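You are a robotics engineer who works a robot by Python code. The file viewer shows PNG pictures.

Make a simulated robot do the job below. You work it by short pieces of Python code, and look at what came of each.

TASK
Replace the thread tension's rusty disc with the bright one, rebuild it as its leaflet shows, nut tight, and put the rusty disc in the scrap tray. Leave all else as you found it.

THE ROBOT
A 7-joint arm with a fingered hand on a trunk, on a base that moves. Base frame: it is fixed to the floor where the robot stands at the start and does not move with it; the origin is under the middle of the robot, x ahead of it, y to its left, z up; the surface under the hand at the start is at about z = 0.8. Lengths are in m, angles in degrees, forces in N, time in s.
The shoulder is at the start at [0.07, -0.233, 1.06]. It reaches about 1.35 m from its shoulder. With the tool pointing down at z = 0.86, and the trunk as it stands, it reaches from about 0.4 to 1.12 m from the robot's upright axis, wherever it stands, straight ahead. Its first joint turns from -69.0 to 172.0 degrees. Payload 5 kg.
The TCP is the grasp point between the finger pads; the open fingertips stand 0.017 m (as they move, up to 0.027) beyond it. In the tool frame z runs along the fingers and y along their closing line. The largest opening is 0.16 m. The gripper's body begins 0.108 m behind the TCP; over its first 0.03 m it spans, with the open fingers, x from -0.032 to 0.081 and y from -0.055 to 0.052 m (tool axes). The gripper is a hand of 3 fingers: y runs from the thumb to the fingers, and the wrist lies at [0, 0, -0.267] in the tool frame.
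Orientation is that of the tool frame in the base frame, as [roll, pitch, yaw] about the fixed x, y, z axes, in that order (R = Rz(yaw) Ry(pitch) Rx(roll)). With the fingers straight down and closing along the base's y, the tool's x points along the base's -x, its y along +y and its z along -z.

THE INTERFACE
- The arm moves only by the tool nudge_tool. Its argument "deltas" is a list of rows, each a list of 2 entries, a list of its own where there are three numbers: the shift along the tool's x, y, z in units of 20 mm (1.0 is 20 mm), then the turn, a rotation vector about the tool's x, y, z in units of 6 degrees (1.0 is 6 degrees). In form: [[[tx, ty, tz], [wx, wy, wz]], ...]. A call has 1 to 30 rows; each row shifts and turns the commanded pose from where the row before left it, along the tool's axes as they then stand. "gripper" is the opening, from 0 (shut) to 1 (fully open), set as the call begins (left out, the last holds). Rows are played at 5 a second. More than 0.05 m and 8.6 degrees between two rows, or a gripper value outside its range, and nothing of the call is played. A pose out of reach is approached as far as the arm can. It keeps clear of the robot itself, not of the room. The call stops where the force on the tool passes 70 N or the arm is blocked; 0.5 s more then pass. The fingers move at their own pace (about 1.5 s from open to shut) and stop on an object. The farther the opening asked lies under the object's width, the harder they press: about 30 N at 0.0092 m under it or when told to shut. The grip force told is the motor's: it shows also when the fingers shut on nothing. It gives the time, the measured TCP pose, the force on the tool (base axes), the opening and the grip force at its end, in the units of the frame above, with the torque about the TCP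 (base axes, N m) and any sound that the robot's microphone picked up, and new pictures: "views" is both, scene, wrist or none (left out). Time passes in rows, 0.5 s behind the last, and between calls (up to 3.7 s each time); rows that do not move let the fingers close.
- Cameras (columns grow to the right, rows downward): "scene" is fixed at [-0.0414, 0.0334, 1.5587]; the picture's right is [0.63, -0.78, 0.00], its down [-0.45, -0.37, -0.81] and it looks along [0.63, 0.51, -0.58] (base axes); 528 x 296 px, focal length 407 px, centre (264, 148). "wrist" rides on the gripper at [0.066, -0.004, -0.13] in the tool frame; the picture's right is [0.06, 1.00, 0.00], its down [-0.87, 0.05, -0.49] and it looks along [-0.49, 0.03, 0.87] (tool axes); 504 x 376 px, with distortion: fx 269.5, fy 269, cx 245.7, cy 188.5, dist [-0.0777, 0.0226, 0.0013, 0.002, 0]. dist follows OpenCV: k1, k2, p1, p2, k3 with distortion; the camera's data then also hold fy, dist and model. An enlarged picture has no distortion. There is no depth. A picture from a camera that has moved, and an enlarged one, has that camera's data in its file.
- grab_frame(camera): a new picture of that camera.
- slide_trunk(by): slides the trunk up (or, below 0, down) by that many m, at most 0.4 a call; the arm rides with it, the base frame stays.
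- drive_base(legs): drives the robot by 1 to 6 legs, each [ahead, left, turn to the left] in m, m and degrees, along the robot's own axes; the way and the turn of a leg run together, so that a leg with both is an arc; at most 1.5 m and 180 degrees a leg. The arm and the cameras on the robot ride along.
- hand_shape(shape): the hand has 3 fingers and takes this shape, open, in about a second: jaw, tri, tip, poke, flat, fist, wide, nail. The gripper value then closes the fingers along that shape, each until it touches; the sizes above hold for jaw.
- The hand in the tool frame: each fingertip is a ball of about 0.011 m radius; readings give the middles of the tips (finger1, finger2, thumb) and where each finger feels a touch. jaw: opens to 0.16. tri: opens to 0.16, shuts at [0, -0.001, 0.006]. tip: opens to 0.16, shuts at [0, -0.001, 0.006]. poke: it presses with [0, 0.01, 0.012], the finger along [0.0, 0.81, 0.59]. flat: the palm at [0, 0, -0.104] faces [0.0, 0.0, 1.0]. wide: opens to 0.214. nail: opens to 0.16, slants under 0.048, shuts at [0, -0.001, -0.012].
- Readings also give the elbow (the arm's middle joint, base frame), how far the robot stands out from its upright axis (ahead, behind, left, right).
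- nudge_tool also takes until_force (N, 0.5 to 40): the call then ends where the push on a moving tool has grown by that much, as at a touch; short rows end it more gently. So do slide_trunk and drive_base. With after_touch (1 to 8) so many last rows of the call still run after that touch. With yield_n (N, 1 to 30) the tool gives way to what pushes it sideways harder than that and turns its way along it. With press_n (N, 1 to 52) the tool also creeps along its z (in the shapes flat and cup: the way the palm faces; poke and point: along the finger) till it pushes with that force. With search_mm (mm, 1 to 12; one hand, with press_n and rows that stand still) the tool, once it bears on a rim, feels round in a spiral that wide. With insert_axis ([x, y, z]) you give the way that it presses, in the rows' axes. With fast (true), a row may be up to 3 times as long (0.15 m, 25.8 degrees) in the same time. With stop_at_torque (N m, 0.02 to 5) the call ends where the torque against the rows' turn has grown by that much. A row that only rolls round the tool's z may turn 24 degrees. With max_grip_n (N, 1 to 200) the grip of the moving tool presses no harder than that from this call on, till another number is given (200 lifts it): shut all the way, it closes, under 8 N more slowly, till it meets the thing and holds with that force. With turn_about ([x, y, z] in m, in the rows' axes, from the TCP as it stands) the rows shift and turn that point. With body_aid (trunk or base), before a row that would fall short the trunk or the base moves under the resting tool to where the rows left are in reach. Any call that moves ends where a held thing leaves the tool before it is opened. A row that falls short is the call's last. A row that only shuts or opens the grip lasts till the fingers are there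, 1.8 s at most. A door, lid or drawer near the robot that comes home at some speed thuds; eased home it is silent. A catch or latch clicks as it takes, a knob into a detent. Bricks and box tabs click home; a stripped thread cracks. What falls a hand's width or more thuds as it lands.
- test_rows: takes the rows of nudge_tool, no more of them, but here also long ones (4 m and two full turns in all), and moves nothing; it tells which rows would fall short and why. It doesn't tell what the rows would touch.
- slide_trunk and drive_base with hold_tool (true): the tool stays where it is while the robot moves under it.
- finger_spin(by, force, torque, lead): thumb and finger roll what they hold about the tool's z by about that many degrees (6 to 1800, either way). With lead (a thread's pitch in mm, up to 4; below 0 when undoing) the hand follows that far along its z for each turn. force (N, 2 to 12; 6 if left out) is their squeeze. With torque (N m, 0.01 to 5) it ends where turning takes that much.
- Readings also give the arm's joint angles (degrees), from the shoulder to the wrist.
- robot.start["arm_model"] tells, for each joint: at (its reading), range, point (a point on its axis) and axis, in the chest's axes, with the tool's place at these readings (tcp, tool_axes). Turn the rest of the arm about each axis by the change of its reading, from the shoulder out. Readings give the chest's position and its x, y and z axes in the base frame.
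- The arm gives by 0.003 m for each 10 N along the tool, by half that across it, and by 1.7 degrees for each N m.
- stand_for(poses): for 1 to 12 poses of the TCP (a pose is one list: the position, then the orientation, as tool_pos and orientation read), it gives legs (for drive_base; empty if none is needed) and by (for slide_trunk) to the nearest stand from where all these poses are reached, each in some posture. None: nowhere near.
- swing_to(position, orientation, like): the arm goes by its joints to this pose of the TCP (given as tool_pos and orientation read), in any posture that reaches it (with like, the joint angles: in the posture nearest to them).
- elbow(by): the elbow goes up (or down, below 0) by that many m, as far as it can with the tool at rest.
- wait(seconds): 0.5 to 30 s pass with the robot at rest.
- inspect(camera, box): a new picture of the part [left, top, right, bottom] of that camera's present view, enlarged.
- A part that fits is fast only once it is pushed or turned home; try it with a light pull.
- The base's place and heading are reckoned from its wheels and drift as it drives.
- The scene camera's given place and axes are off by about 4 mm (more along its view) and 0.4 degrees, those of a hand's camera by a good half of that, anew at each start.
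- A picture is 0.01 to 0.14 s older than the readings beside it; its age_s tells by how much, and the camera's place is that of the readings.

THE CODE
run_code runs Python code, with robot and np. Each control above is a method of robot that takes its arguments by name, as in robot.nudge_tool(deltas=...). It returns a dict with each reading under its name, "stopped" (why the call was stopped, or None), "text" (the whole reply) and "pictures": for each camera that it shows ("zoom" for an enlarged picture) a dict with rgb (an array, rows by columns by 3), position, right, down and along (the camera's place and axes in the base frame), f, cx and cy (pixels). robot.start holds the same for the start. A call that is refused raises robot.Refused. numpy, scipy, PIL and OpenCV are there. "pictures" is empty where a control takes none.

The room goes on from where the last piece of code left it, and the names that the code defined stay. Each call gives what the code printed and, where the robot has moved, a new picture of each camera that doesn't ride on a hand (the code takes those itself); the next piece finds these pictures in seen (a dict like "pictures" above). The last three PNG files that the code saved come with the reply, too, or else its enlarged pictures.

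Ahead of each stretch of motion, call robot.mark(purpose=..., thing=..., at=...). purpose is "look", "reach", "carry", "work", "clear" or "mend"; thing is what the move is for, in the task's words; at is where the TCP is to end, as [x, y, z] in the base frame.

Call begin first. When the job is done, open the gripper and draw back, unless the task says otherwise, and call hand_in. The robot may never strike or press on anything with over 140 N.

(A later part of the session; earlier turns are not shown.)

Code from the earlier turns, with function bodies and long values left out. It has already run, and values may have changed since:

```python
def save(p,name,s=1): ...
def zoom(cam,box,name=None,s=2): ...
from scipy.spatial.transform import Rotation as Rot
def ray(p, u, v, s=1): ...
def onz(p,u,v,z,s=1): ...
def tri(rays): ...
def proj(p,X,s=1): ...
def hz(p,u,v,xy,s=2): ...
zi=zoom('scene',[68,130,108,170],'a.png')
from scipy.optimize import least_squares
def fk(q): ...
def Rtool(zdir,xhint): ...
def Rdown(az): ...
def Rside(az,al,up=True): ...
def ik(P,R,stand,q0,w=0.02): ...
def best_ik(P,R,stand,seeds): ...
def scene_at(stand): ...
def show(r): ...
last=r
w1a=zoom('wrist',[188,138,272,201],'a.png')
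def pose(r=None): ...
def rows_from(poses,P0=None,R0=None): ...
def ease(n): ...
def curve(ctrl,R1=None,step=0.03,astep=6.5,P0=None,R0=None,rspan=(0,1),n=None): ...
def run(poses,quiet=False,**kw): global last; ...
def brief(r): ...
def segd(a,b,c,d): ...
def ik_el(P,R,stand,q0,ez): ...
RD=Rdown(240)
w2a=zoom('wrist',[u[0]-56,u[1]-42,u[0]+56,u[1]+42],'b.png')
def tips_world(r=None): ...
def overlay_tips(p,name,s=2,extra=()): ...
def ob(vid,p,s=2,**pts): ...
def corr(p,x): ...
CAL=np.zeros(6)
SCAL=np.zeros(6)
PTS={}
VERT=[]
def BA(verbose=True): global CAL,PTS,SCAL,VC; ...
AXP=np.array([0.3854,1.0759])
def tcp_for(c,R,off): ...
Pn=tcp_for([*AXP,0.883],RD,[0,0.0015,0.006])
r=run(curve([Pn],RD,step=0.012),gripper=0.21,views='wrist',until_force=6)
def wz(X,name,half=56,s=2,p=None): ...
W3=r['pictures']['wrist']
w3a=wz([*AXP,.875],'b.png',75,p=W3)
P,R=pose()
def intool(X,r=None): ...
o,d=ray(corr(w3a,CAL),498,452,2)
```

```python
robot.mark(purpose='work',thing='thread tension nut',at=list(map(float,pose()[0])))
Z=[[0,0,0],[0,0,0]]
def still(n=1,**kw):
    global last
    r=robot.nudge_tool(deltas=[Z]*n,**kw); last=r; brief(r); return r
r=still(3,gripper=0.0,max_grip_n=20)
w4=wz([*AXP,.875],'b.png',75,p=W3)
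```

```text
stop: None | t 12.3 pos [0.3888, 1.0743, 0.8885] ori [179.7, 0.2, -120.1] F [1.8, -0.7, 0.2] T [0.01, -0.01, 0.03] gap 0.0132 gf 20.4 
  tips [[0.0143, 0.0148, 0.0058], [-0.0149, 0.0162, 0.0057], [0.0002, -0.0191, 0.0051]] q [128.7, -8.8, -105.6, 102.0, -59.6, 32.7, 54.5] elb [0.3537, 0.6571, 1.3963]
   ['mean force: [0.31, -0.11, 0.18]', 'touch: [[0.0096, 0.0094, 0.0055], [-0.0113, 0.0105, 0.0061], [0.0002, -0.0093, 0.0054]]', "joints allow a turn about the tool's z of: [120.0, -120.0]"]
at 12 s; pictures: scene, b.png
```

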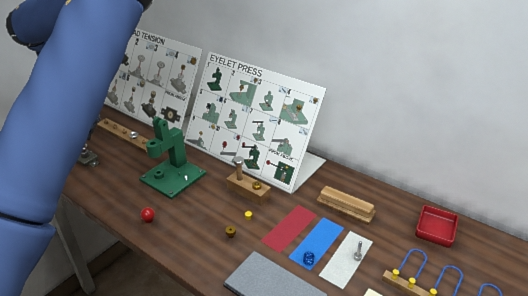

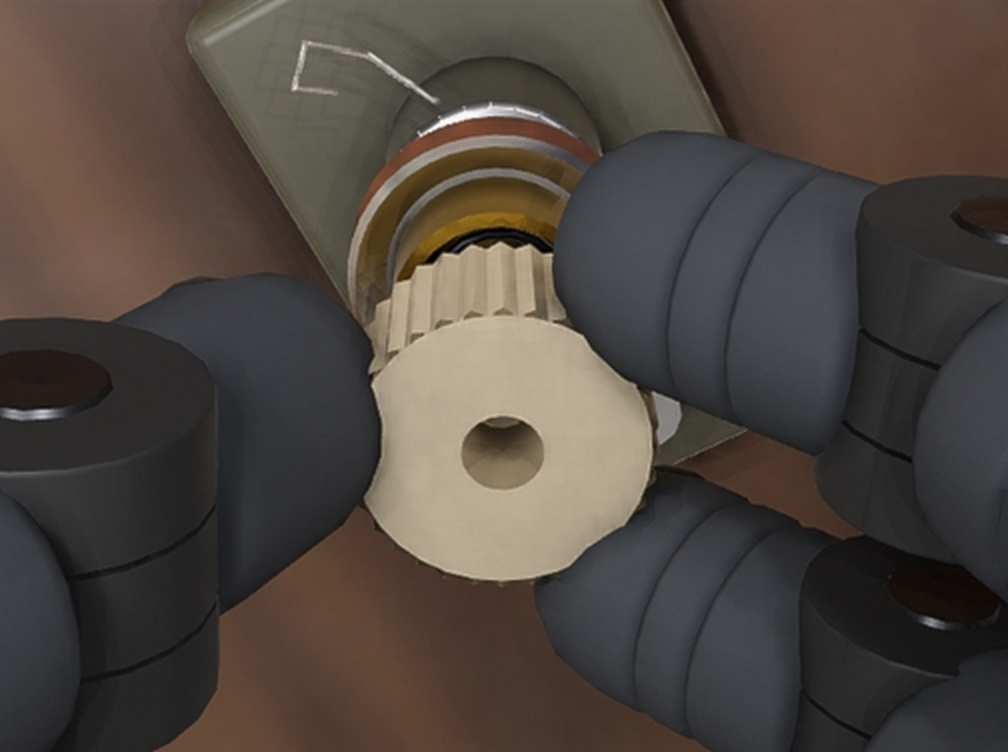

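```python
def circ(T):
    T=np.array(T)[:,:2]; A=2*(T[1:]-T[0]); b=(T[1:]**2).sum(1)-(T[0]**2).sum(); c=np.linalg.solve(A,b); return c,np.linalg.norm(T[0]-c)
print(circ(last['touch']))
def spin(deg,lead,c,first=12,**kw):
    global last
    n=int(np.ceil((abs(deg)-first)/23.5)); st=[first]+[(abs(deg)-first)/n]*n
    rows=[[[0,0,float(np.sign(deg)*a/360*lead/20)],[0,0,float(np.sign(deg)*a/6)]] for a in st]
    r=robot.nudge_tool(deltas=rows,turn_about=[float(c[0]),float(c[1]),0.0],**kw); last=r; brief(r); return r
CN=np.array([-0.001,0.003])
r=spin(-210,1.5,CN,first=8,stop_at_torque=1.0,views='wrist')
W5=r['pictures']['wrist']; w5=wz([*AXP,.875],'b.png',75,p=W5)
```

```text
(array([-0.0012,  0.0031]), np.float64(0.012500752472143209))
stop: None | t 15.1 pos [0.3827, 1.0771, 0.8892] ori [179.7, -0.1, 90.0] F [2.7, -5.5, -0.8] T [-0.03, -0.09, -0.06] gap 0.0124 gf 19.9 
  tips [[0.0152, 0.0157, 0.0065], [-0.0142, 0.0164, 0.007], [0.0011, -0.0185, 0.0045]] q [142.5, -13.7, -118.7, 104.3, -35.3, 38.9, -145.6] elb [0.2595, 0.6994, 1.4769]
   ['touch: [[0.0091, 0.0112, 0.0049], [-0.0111, 0.0107, 0.0075], [0.0002, -0.0082, 0.003]]', "joints allow a turn about the tool's z of: [330.0, 0.0]"]
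at 15 s; pictures: scene, b.png
```

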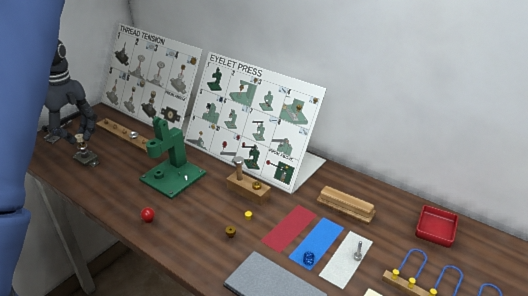

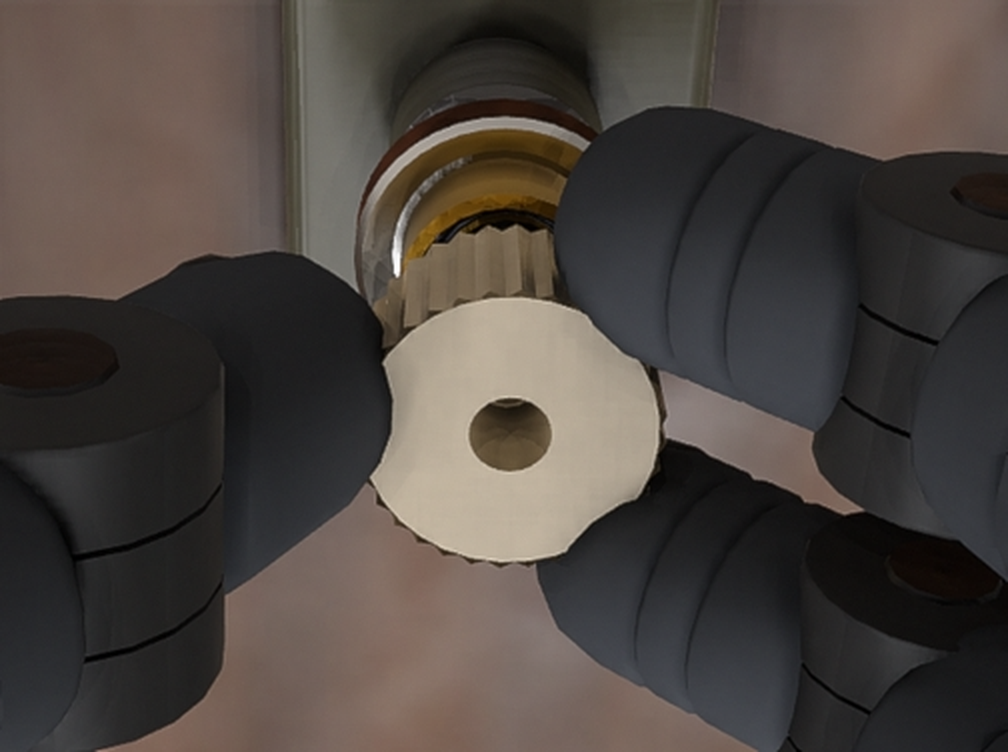

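```python
P,R=pose(); c,rr=circ(last['touch']); print(c,rr,P+R@np.r_[c,0])
ob('W5',w5,nutB=(510,433)); VERT.append(('nut','nutB'))
print('axis from first grip',np.array([0.3888,1.0743,0])+RD@np.array([-0.0012,0.0031,0]))
s5=zoom('scene',[45,112,125,172],'a.png')
AXP=np.array([0.3862,1.0762])
def azof(R): return np.degrees(np.arctan2(R[1,0],R[0,0]))%360
def roll_to(deg,z,c=CN,lead=0,pre=1,post=0,pull=0,first=12,**kw):
    """roll by deg about the post axis, ending with the grip point c on the axis at TCP height z"""
    global last
    P,R=pose(); az=azof(R); n=int(np.ceil((abs(deg)-first)/23.0)); cum=np.r_[first,first+(abs(deg)-first)*np.arange(1,n+1)/n]
    c3=np.r_[c,0]; A0=P+R@c3; A1=np.r_[AXP,z]; rows=[Z]*pre; prev=0; Rk=R
    for a in cum:
        d=(A1-A0)*(a-prev)/abs(deg); rows.append([[float(x) for x in Rk.T@d/0.02],[0,0,float(np.sign(deg)*(a-prev)/6)]])
        Rk=Rk@Rot.from_euler('z',np.sign(deg)*(a-prev),degrees=True).as_matrix(); prev=a
    if pull: rows.append([[0,0,-pull/0.02],[0,0,0]])
    rows+=[Z]*post
    r=robot.nudge_tool(deltas=rows,turn_about=[float(c[0]),float(c[1]),0.0],**kw); last=r; brief(r); return r
zn=0.8895
r=roll_to(290,zn,gripper=0.19,views='wrist'); W6=r['pictures']['wrist']; w6=wz([*AXP,.875],'b.png',75,p=W6)
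```

```text
[-0.0008  0.004 ] 0.012256452320734421 [0.3867 1.0763 0.8892]
axis from first grip [0.3867 1.0769 0.    ]
stop: None | t 20.2 pos [0.3829, 1.0743, 0.8882] ori [179.8, 0.3, 159.7] F [0.2, -0.2, 0.0] T [-0.01, -0.02, 0.02] gap 0.0305 gf 0.1 
  tips [[0.0154, 0.0267, 0.0061], [-0.0147, 0.0262, 0.006], [0.0006, -0.0263, 0.0046]] q [116.3, -7.5, -92.8, 100.2, -78.9, 24.0, 129.6] elb [0.4126, 0.6481, 1.303]
   ["joints allow a turn about the tool's z of: [40.0, -270.0]"]
at 20 s; pictures: scene, a.png, b.png
```

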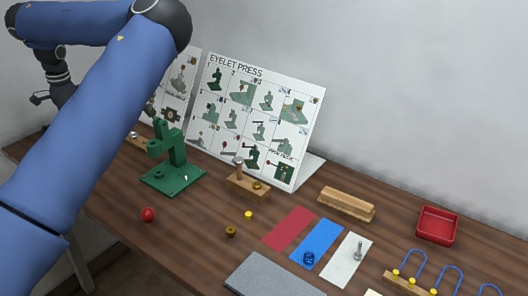

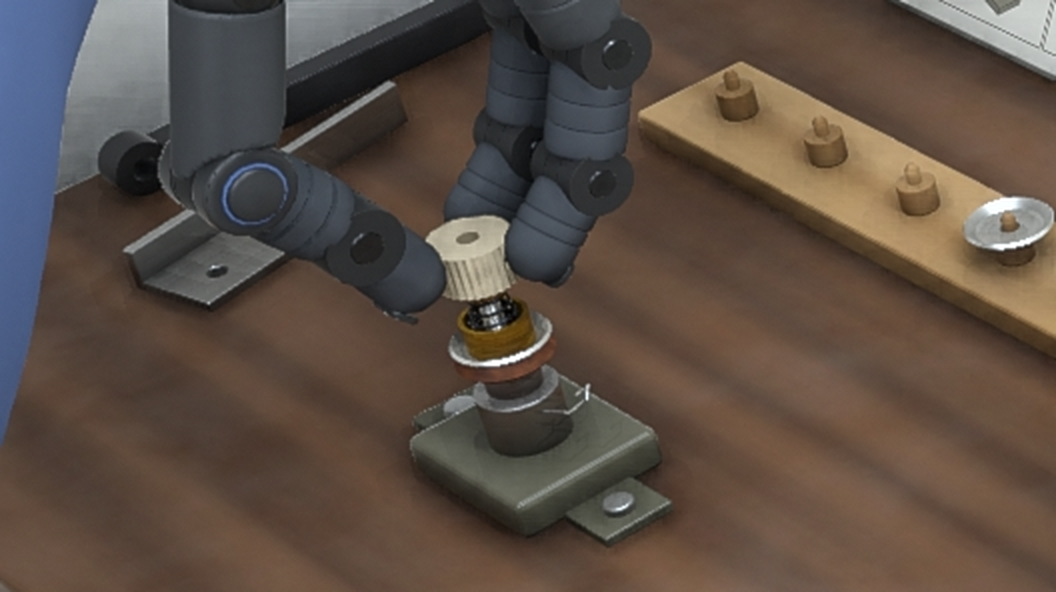

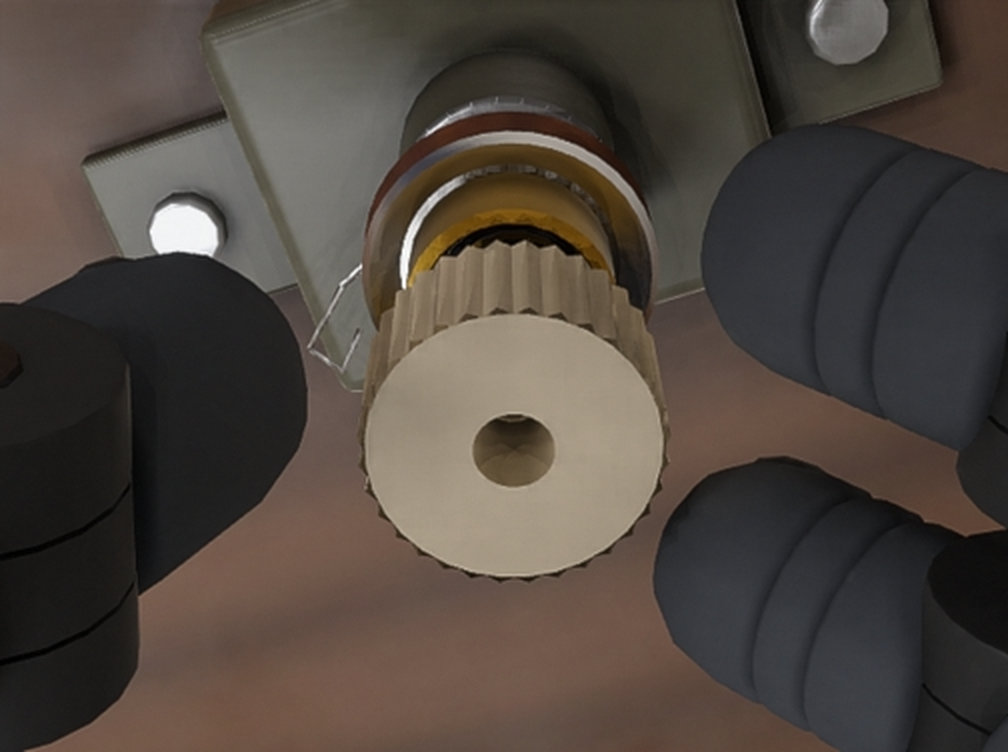

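```python
ob('W6',w6,nutB=(513,450),wire=(346,368),scrR=(187,228),scrL=(847,24))
def sz(p,u,v,xy=None): return hz(corr(p,SCAL),u,v,AXP if xy is None else xy)[2]
print('nut top then/now',sz(zi,393,93),sz(s5,467,238))
r=roll_to(-285,0.8905,pre=1,post=2,gripper=0.0,max_grip_n=12,stop_at_torque=1.0)
s6=zoom('scene',[45,112,125,172],'a.png'); w7=wz([*AXP,.875],'b.png',75)
```

```text
nut top then/now 0.8885673770403674 0.8892426184148446
stop: None | t 24.2 pos [0.383, 1.0781, 0.89] ori [179.8, -0.1, 85.1] F [1.8, -1.7, -0.5] T [0.01, -0.04, -0.01] gap 0.013 gf 11.7 
  tips [[0.0143, 0.0136, 0.0056], [-0.014, 0.0181, 0.0068], [-0.0002, -0.0187, 0.0046]] q [142.5, -13.7, -118.7, 104.1, -35.5, 39.1, -140.8] elb [0.2595, 0.7017, 1.4741]
   ['mean force: [2.1, -0.54, -0.99]', 'touch: [[0.0078, 0.01, 0.0062], [-0.009, 0.0135, 0.0072], [-0.002, -0.0106, 0.0055]]', "joints allow a turn about the tool's z of: [320.0, 0.0]"]
at 24 s; pictures: scene, a.png, b.png
```

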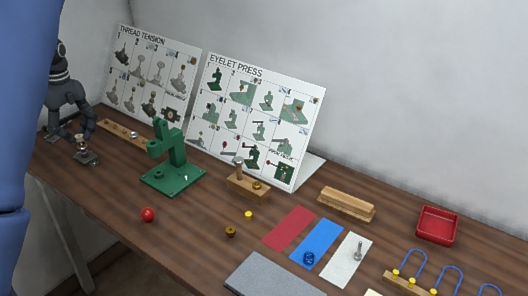

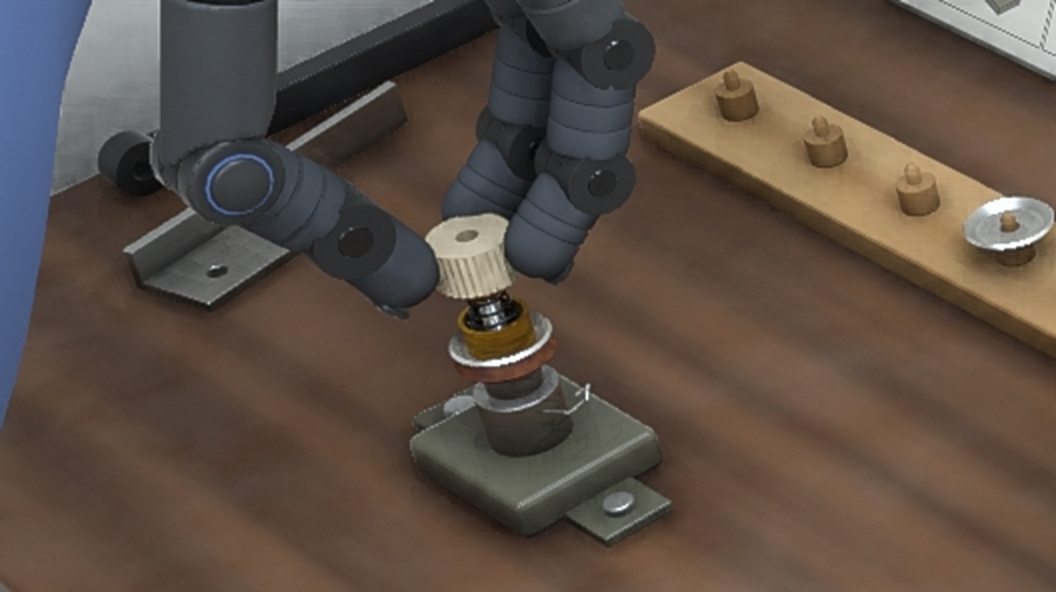

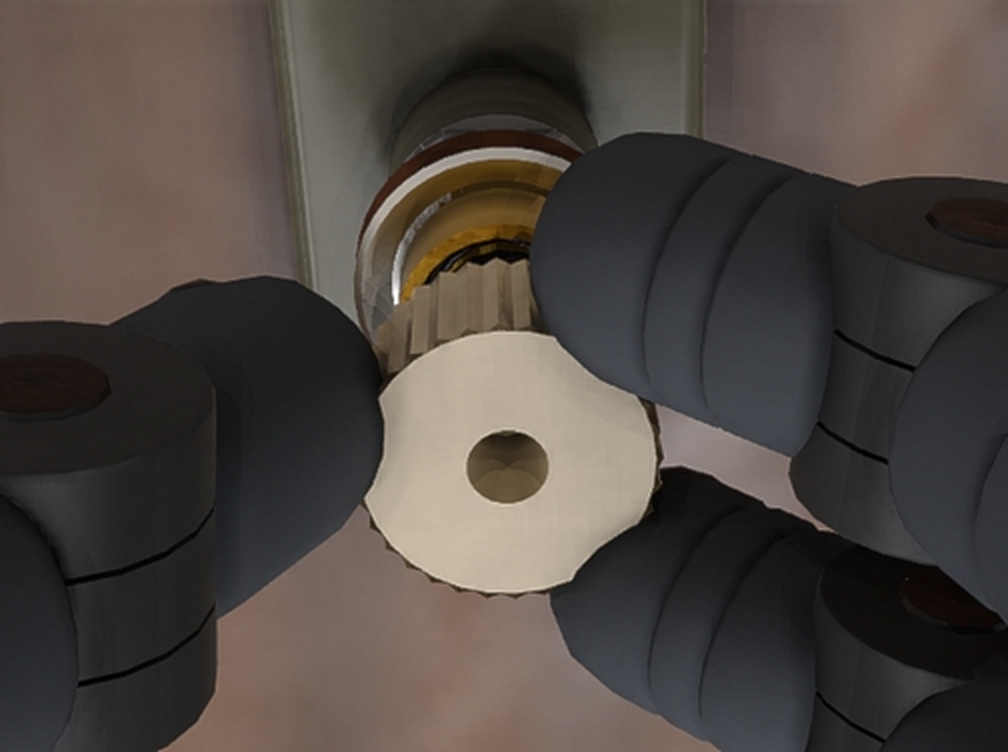

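```python
import io,contextlib
zn=0.8900; turned=495
def undo_cycle():
    global zn,turned
    with contextlib.redirect_stdout(io.StringIO()):
        roll_to(285,zn-0.0002,gripper=0.19)
        z0=pose()[0][2]
        r=roll_to(-285,z0+0.0024,pre=1,post=3,gripper=0.0,max_grip_n=12,stop_at_torque=1.0)
    turned+=285; zn+=0.0008
    s=zoom('scene',[60,122,104,160],'a.png')
    print(turned,r['stopped'],'z0',z0,r['tool_pos'],r['mean force'],r['wrist_torque'],r['finger_gap'],r.get('touch'),r['joint angles'][6],[l for l in r['text'].split('\n') if 'sound' in l or 'heard' in l])
    return r
for i in range(2):
    r=undo_cycle()
    if r['stopped'] or r['mean force'][2]>-0.8: break
w7=wz([*AXP,.875],'b.png',75)
```

```text
780 None z0 0.8915 [0.3827, 1.0781, 0.8933] [-2.44, -1.29, -3.9] [-0.02, 0.02, -0.04] 0.0148 [[0.0083, 0.0111, 0.0055], [-0.0089, 0.0142, 0.0055], [-0.002, -0.0094, 0.0036]] -140.6 []
1065 None z0 0.8931 [0.3825, 1.0762, 0.8932] [-3.29, -2.84, -0.19] [-0.03, 0.01, -0.05] 0.0146 [[0.0082, 0.0108, 0.0046], [-0.0094, 0.0123, 0.0061], [0.0001, -0.01, 0.0053]] -140.0 []
at 43 s; pictures: scene, a.png, b.png
```

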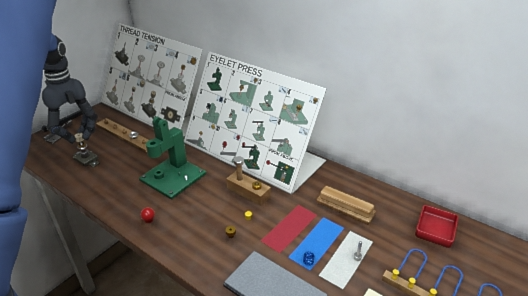

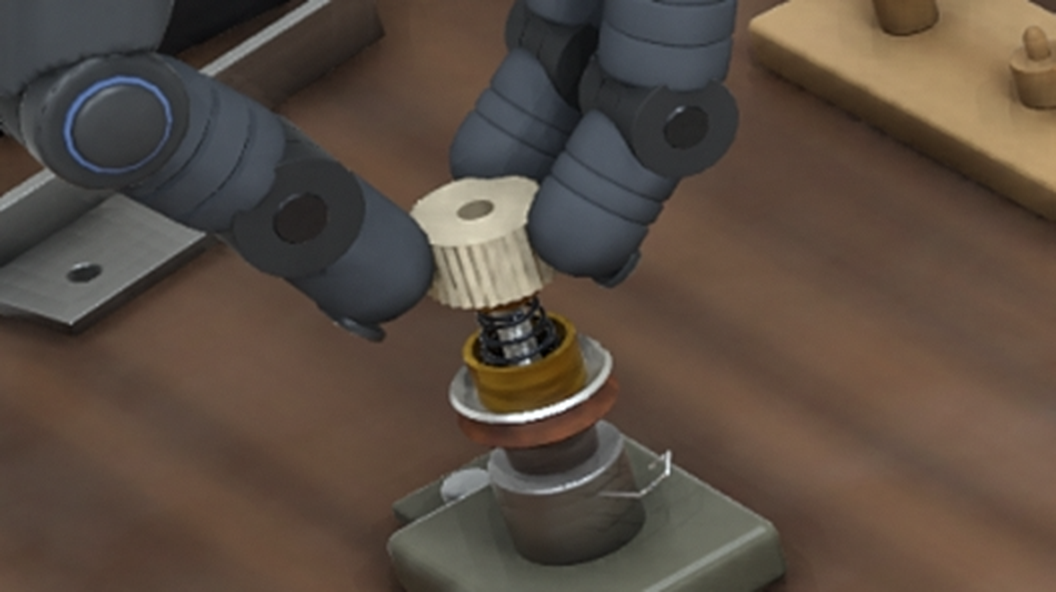

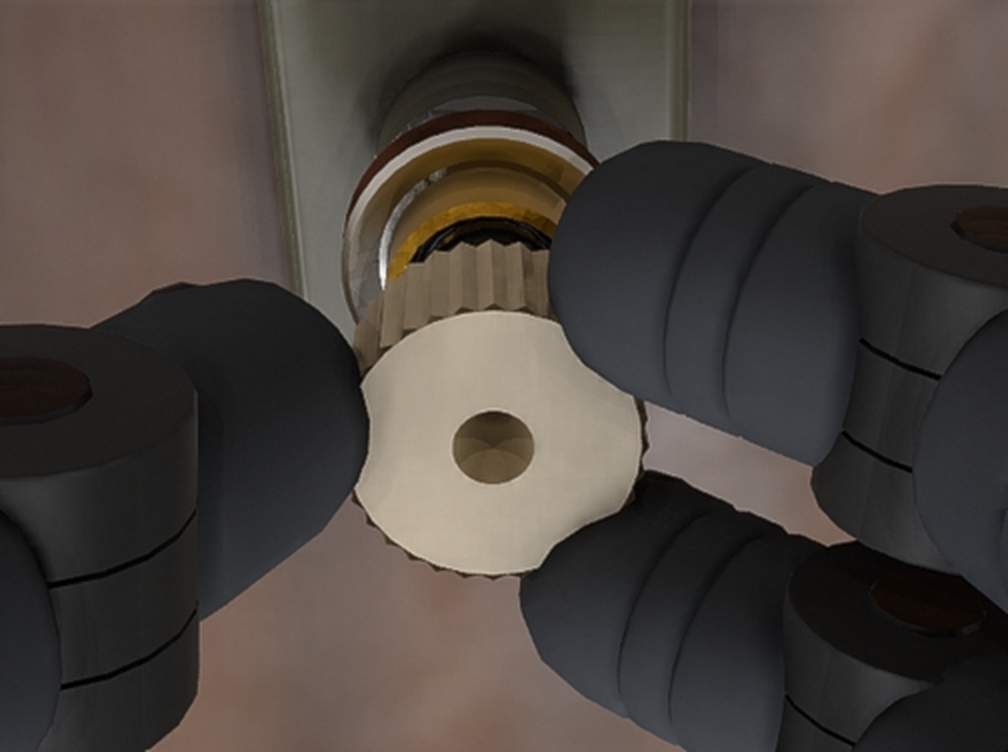

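```python
P,R=pose()
r=run(curve([P+[-0.0004,-0.0004,0.005]],n=4),until_force=4)
s=zoom('scene',[60,122,104,160],'a.png'); print(sz(s,475,209))
```

```text
stop: stopped in row 3: the force on the tool changed by as much as was asked; the commanded pose now lies on the row's line, as far along as the tool got | t 43.9 pos [0.3821, 1.0762, 0.8932] ori [179.8, 0.0, 85.2] F [-2.3, -2.3, 0.1] T [-0.04, -0.03, -0.03] gap 0.0147 gf 12.0 
  tips [[0.0143, 0.0172, 0.0058], [-0.0153, 0.0174, 0.0067], [0.0002, -0.0185, 0.0039]] q [143.8, -14.2, -119.8, 104.2, -33.3, 40.0, -140.1] elb [0.2501, 0.706, 1.4845]
   ['touch: [[0.0088, 0.0118, 0.0058], [-0.0087, 0.0129, 0.007], [-0.0004, -0.0093, 0.0037]]', "joints allow a turn about the tool's z of: [320.0, 0.0]", "stopped in row 3: the force on the tool changed by as much as was asked; the commanded pose now lies on the row's line, as far along as the tool got"]
0.891706378689833
at 44 s; pictures: scene, a.png
```

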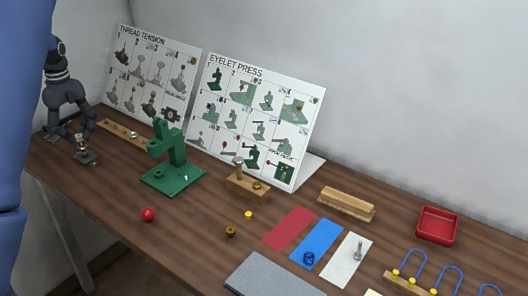

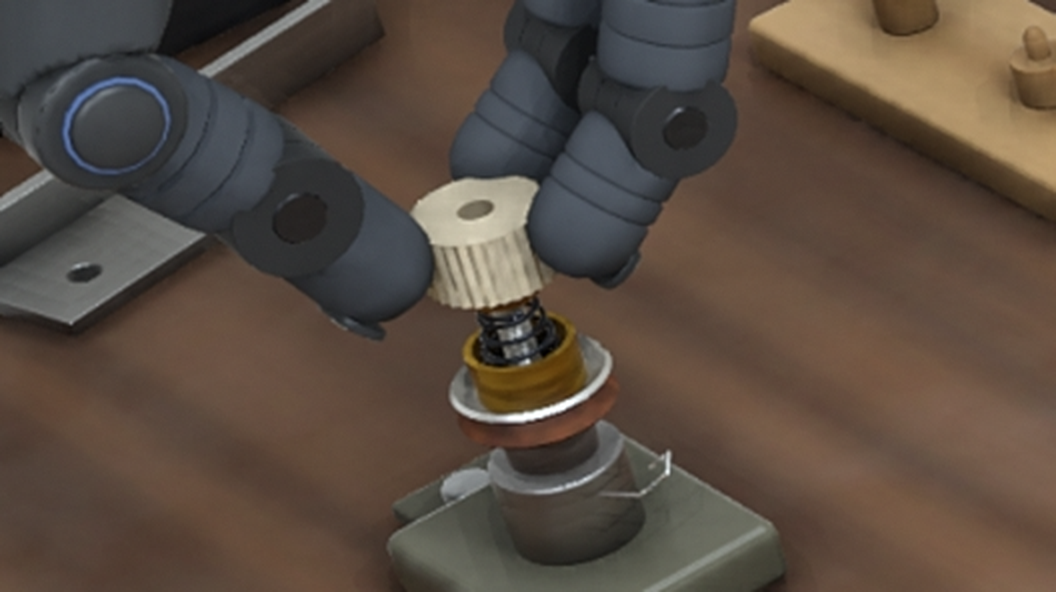

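```python
ztop=0.8917
def undo_cycle():
    global turned,ztop
    with contextlib.redirect_stdout(io.StringIO()):
        roll_to(285,ztop-0.0005,gripper=0.19)
        z0=pose()[0][2]
        r=roll_to(-285,z0+0.0035,pre=1,post=3,gripper=0.0,max_grip_n=12,stop_at_torque=1.0)
    turned+=285; ztop+=0.0008
    s=zoom('scene',[60,122,104,160],'a.png')
    print(turned,r['stopped'],'z0',z0,r['tool_pos'],r.get('mean force'),r['wrist_torque'],r['finger_gap'],r.get('touch'),r['joint angles'][6],[l for l in r['text'].split('\n') if 'sound' in l or 'heard' in l])
    return r,s
for i in range(3):
    r,s=undo_cycle()
    if r['stopped'] or r['mean force'][2]>-1.0: break
w7=wz([*AXP,.875],'b.png',75)
```

```text
1350 None z0 0.8913 [0.384, 1.0757, 0.8942] [6.08, -4.76, -1.55] [-0.02, -0.04, -0.05] 0.0127 [[0.0104, 0.0108, 0.0077], [-0.0078, 0.0117, 0.0068], [0.0015, -0.0106, 0.0038]] -140.3 []
1635 None z0 0.8925 [0.3823, 1.0765, 0.897] [-1.25, 1.58, -0.47] [-0.02, 0.03, 0.01] 0.0143 [[0.0077, 0.0101, 0.0058], [-0.0094, 0.0153, 0.0058], [-0.0008, -0.0082, 0.0045]] -139.9 []
at 63 s; pictures: scene, a.png, b.png
```

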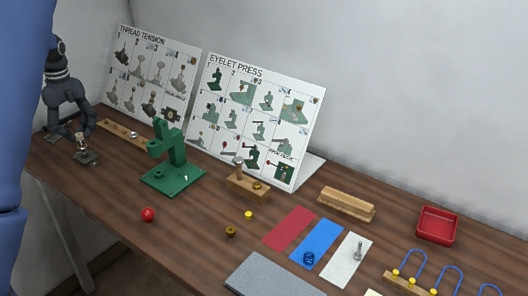

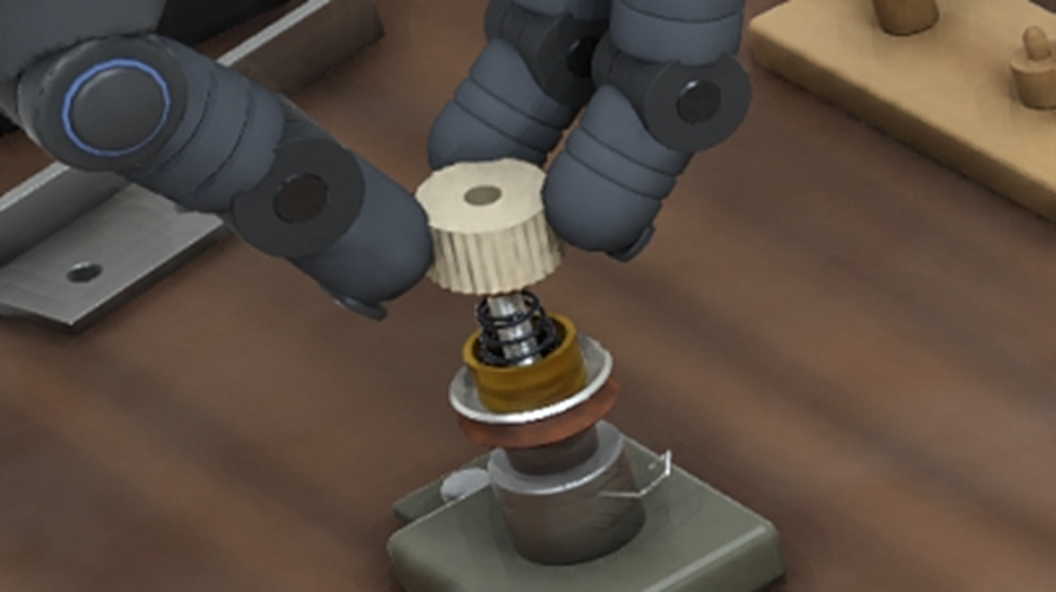

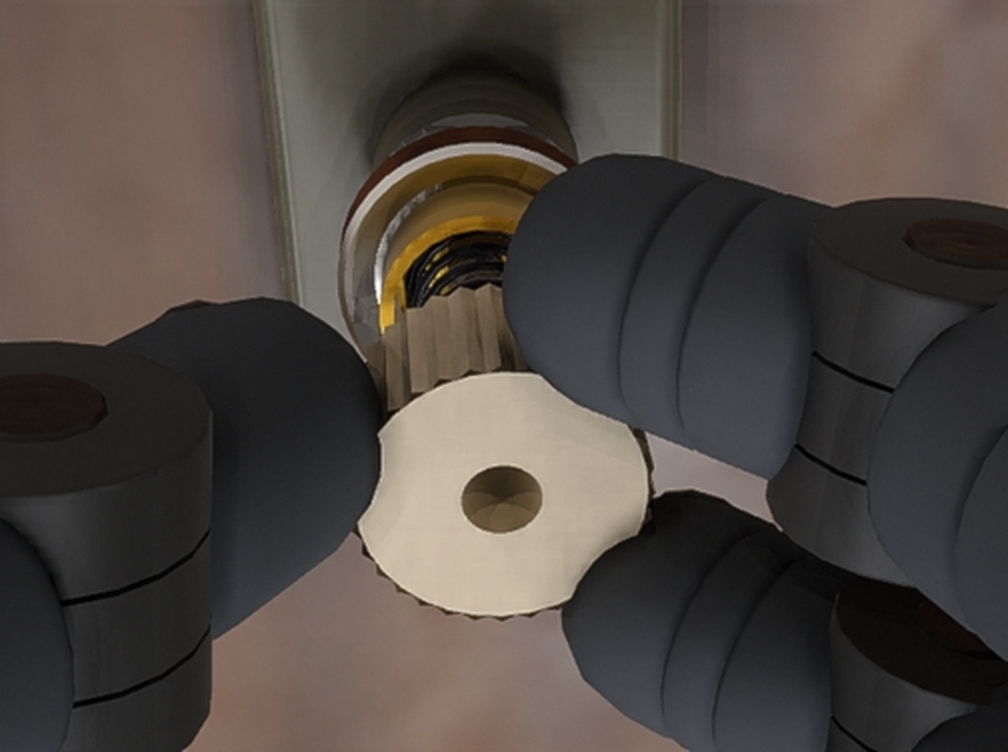

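```python
robot.mark(purpose='carry',thing='thread tension nut',at=[0.541,1.140,0.835])
P,R=pose()
r=run(curve([P+[0,0,0.016]],n=4),until_force=5,views='wrist')
W8=r['pictures']['wrist']; save(W8,'c.png',2); w8=wz([*AXP,.89],'b.png',75,p=W8); s8=zoom('scene',[60,118,104,156],'a.png'); r8=r
```

```text
stop: None | t 64.5 pos [0.3825, 1.0776, 0.9147] ori [179.9, -0.2, 84.8] F [-1.0, -0.4, -0.7] T [0.01, -0.02, -0.03] gap 0.0145 gf 8.4 
  tips [[0.0144, 0.0136, 0.0053], [-0.0151, 0.0205, 0.006], [-0.0004, -0.0175, 0.0041]] q [144.8, -13.3, -119.0, 103.8, -33.7, 41.4, -140.1] elb [0.2462, 0.6981, 1.4915]
   ['touch: [[0.0083, 0.0104, 0.0059], [-0.0098, 0.0154, 0.0061], [-0.0002, -0.0071, 0.0046]]', "joints allow a turn about the tool's z of: [330.0, 0.0]"]
at 65 s; pictures: scene, c.png, b.png, a.png
```

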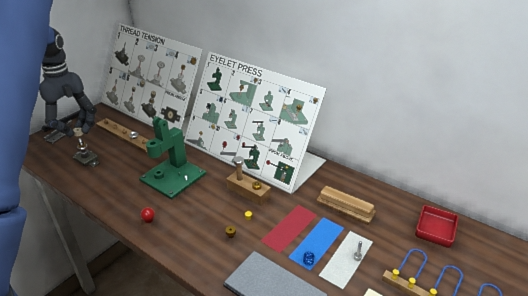

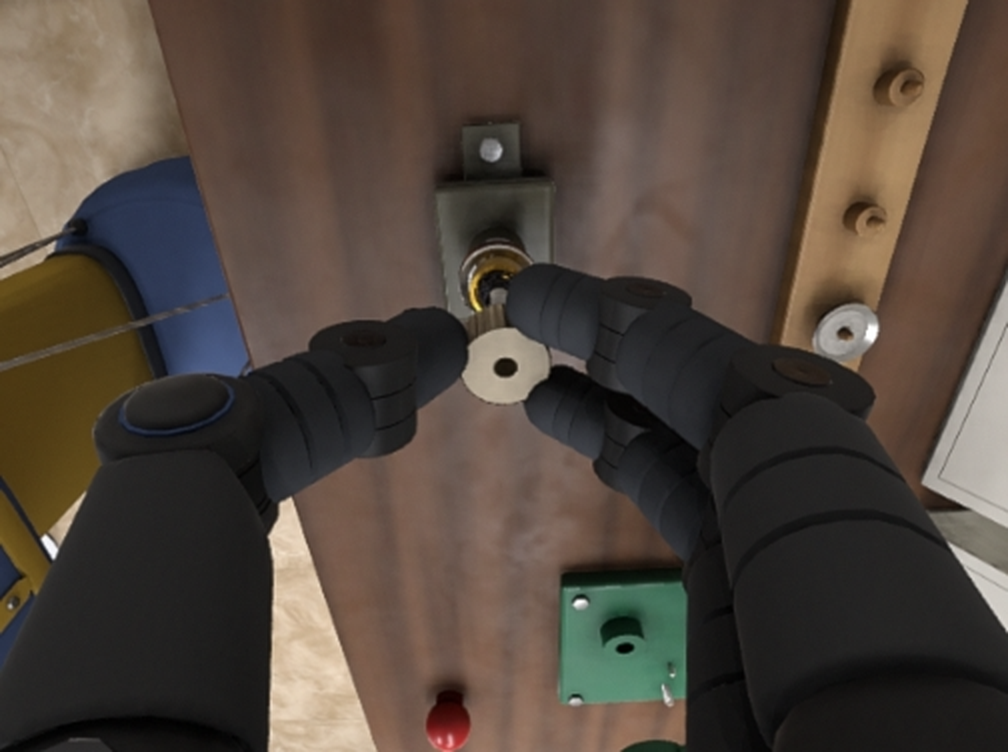

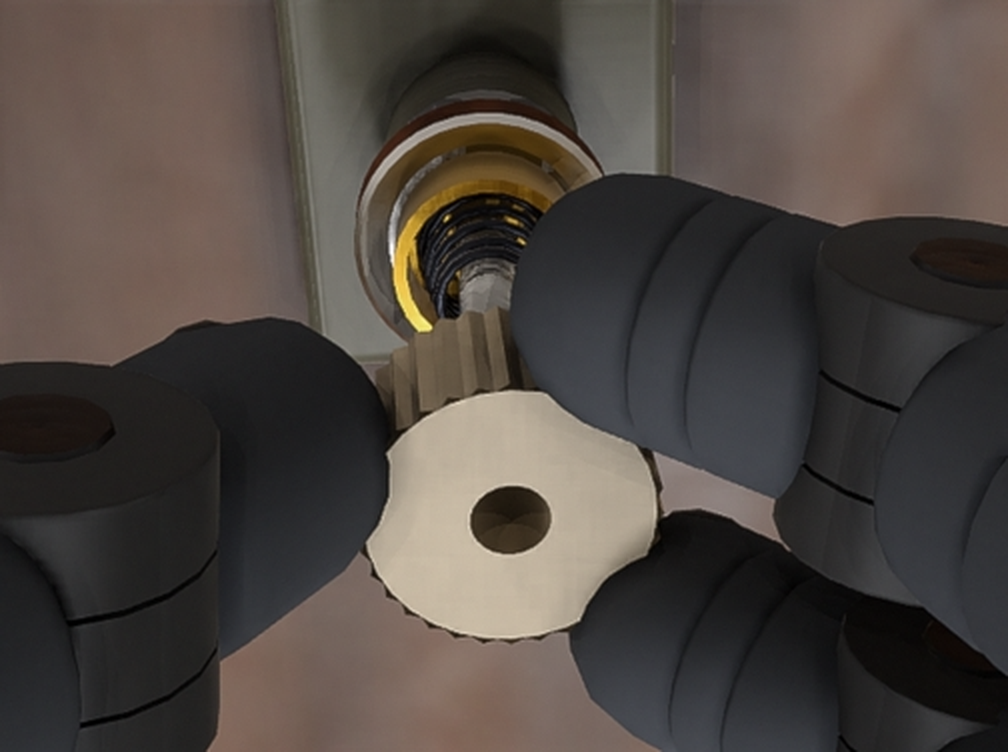

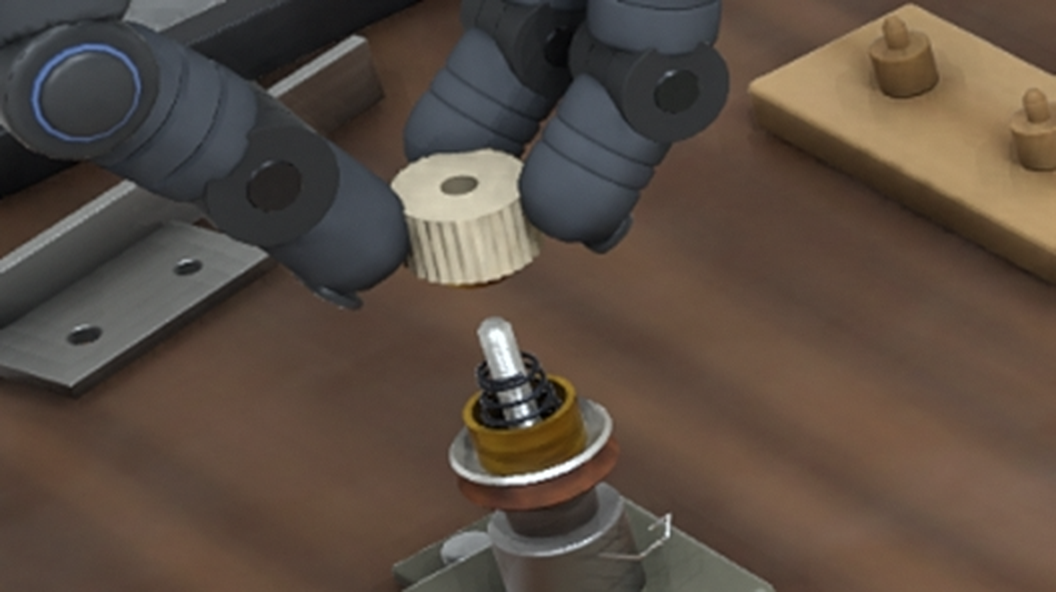

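```python
w8p=zoom('wrist',[370,20,504,190],'a.png')
w8q=zoom('wrist',[205,50,289,113],'b.png')
def fit_circle(p,pts,rad,s=2,n0=(0,0,1),c0=None,cpx=None,extra=None):
    rr=[ray(p,u,v,s) for u,v in pts]; o=rr[0][0]; D=np.array([d for _,d in rr])
    n0=np.array(n0,float); a=np.cross(n0,[0.3,0.5,0.1]);a/=np.linalg.norm(a);b=np.cross(n0,a)
    if c0 is None: c0=o+D.mean(0)*0.15
    def f(x):
        n=n0+a*x[3]+b*x[4]; n/=np.linalg.norm(n); t=((x[:3]-o)@n)/(D@n); X=o+D*t[:,None]
        res=list((np.linalg.norm(X-x[:3],axis=1)-rad)/0.0001)
        for pp,u,v,ss,sig in (extra or []):
            oo,d=ray(pp,u,v,ss); vv=x[:3]-oo; res+=list((vv-d*(vv@d))/sig)
        return np.array(res)
    s_=least_squares(f,np.r_[c0,0,0],x_scale=[.001]*3+[.05]*2); x=s_.x; n=n0+a*x[3]+b*x[4]; n/=np.linalg.norm(n)
    return x[:3],n,np.sqrt(np.mean(s_.fun**2))
c,n,e=fit_circle(corr(w3a,CAL),[(498,315),(498,580),(350,450),(647,450),(393,354),(604,354),(395,545),(602,542)],0.0122); print('check',c,n,e)
c,n,e=fit_circle(corr(w8,CAL),[(505,391),(450,402),(410,425),(367,540),(392,590),(445,625),(510,638),(560,630),(657,500),(645,462)],0.0122,extra=[(corr(w8,CAL),511,519,2,0.0002)]); P,R=pose(); print(c,n,e,intool(c),R.T@n)
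print(tri([ray(corr(w8,CAL),511,519,2),ray(corr(s8,SCAL),459,185,2)]))
print('post tip z',sz(s8,494,321),'spring top',sz(s8,510,372),'cup top',sz(s8,520,401),'rimU',sz(s8,531,441))
```

```text
check [0.3862 1.0758 0.8882] [-0.0146 -0.0116  0.9998] 0.3536515583014407
[0.3862 1.0736 0.9125] [-0.0029 -0.0763  0.9971] 0.35346297112093567 [-0.0037  0.0041  0.0022] [-0.0728  0.0057 -0.9973]
(array([0.3868, 1.0734, 0.9123]), [0.0005410815616965462, 0.0005410815616965668])
post tip z 0.8799095578481081 spring top 0.8678396828059651 cup top 0.8608602455092076 rimU 0.8513232218311155
at 65 s; pictures: a.png, b.png
```

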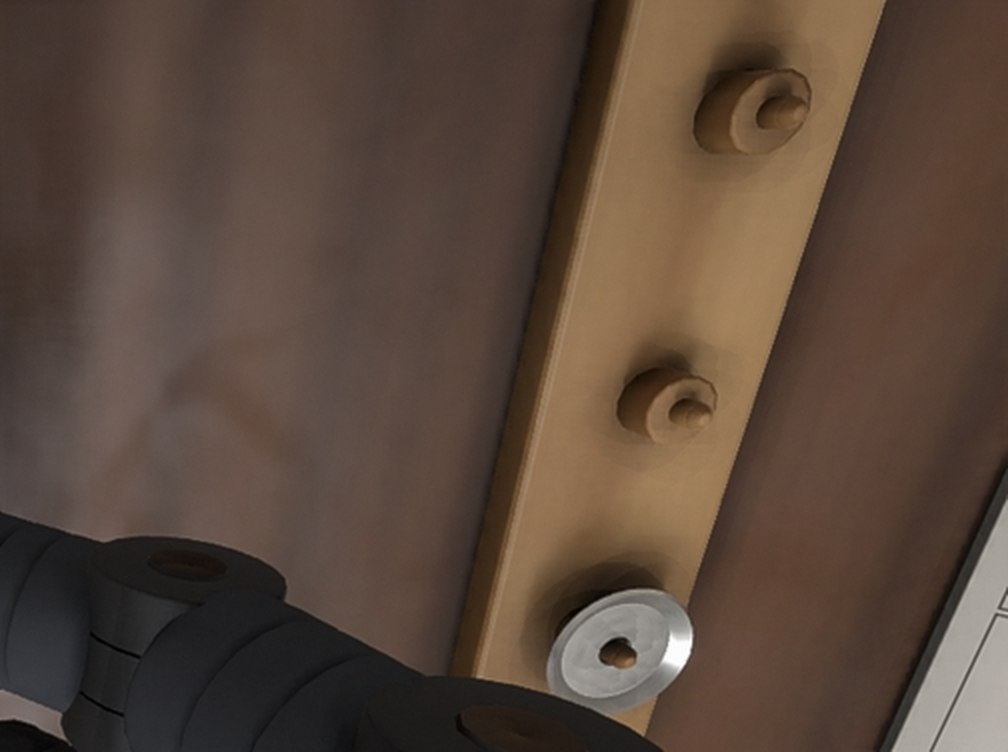

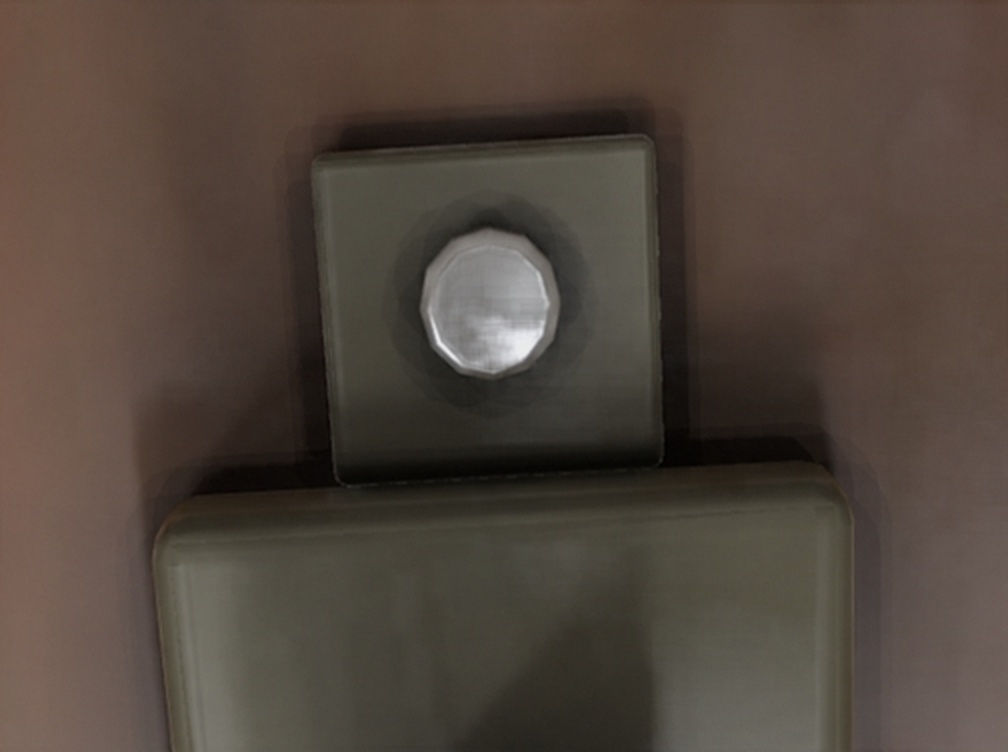

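```python
ob('W8',w8p,p2=(801,111),s2=(771,110),p3=(705,413),s3=(683,407),p4=(629,659),rim4=(620,651))
ob('W8',w8q,scrL=(490,309))
BA()
cN=np.array([-0.0037,0.0041,0.0022]); nN=np.array([-0.073,0.006,-0.997])
def align(R,n_tool,up=(0,0,1)):
    v=R@(np.array(n_tool)/np.linalg.norm(n_tool)); ax=np.cross(v,up); s=np.linalg.norm(ax)
    return Rot.from_rotvec(ax/s*np.arctan2(s,v@np.array(up))).as_matrix()@R if s>1e-9 else R
Rp=align(Rdown(72),nN); botN=cN-nN*0.017
Ph=PTS['p2']+[0,0,0.006]-Rp@botN; print(Ph)
pp=curve([pose()[0]+[0.04,0.02,0.005],Ph+[0,0,0.07],Ph],Rp,step=0.025)
print(robot.test_rows(deltas=rows_from(pp))['text'])
```

```text
cal [ 0.6875 -1.946   1.2507] [-0.3304  0.1223 -0.2137] scene [  1.832   -9.0506 -28.5157] [-0.8039  0.4344  0.2571] cost 63.90157258844069
   nut [0.3858 1.0766 0.8881]
   nutB [0.3859 1.0767 0.8884]
   p1 [0.5394 1.1917 0.8266]
   p2 [0.5417 1.1412 0.8273]
   p3 [0.5428 1.0914 0.8279]
   p4 [0.544  1.0407 0.8285]
   p5 [0.5457 0.9905 0.8286]
   rim4 [0.544  1.0409 0.8249]
   s1 [0.5392 1.1919 0.8202]
   s2 [0.5416 1.1414 0.8199]
   s3 [0.5427 1.0913 0.8209]
   s5 [0.5457 0.9905 0.8215]
   scrL [0.3847 1.1184 0.8078]
   scrR [0.3875 1.0342 0.8063]
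   tabc [0.3759 1.0249 0.8017]
   wire [0.3979 1.054  0.8367]
[0.5389 1.1462 0.8522]
every row is in reach
fingertips at the last pose, as now bent (base frame): [[0.557, 1.156, 0.844], [0.554, 1.125, 0.845], [0.523, 1.151, 0.846]]
at 65 s; pictures: scene
```

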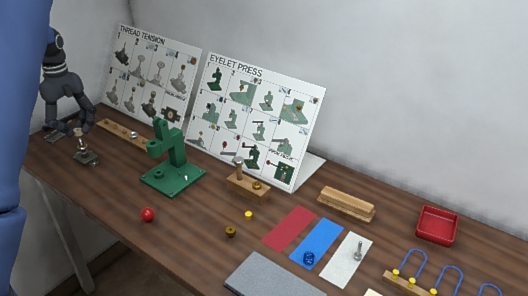

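```python
r=run(pp,views='wrist'); W9=r['pictures']['wrist']; save(W9,'c.png',2)
w9=wz(PTS['p2']+[0,0,.01],'b.png',75,p=W9); s9=zoom('scene',[88,108,138,142],'a.png'); r9=r
```

```text
stop: None | t 66.8 pos [0.539, 1.1485, 0.8494] ori [179.7, 4.4, 72.0] F [-0.7, 0.4, 1.1] T [-0.03, 0.06, -0.01] gap 0.0146 gf 8.5 
  tips [[0.0157, 0.0126, 0.005], [-0.0151, 0.0205, 0.006], [0.0005, -0.0168, 0.005]] q [122.2, -22.4, -116.4, 70.0, -67.5, 42.0, -160.1] elb [0.3544, 0.7817, 1.3177]
   ['touch: [[0.0087, 0.0103, 0.0049], [-0.01, 0.015, 0.005], [-0.0006, -0.0073, 0.0049]]', "joints allow a turn about the tool's z of: [340.0, 0.0]"]
at 67 s; pictures: scene, c.png, b.png, a.png
```

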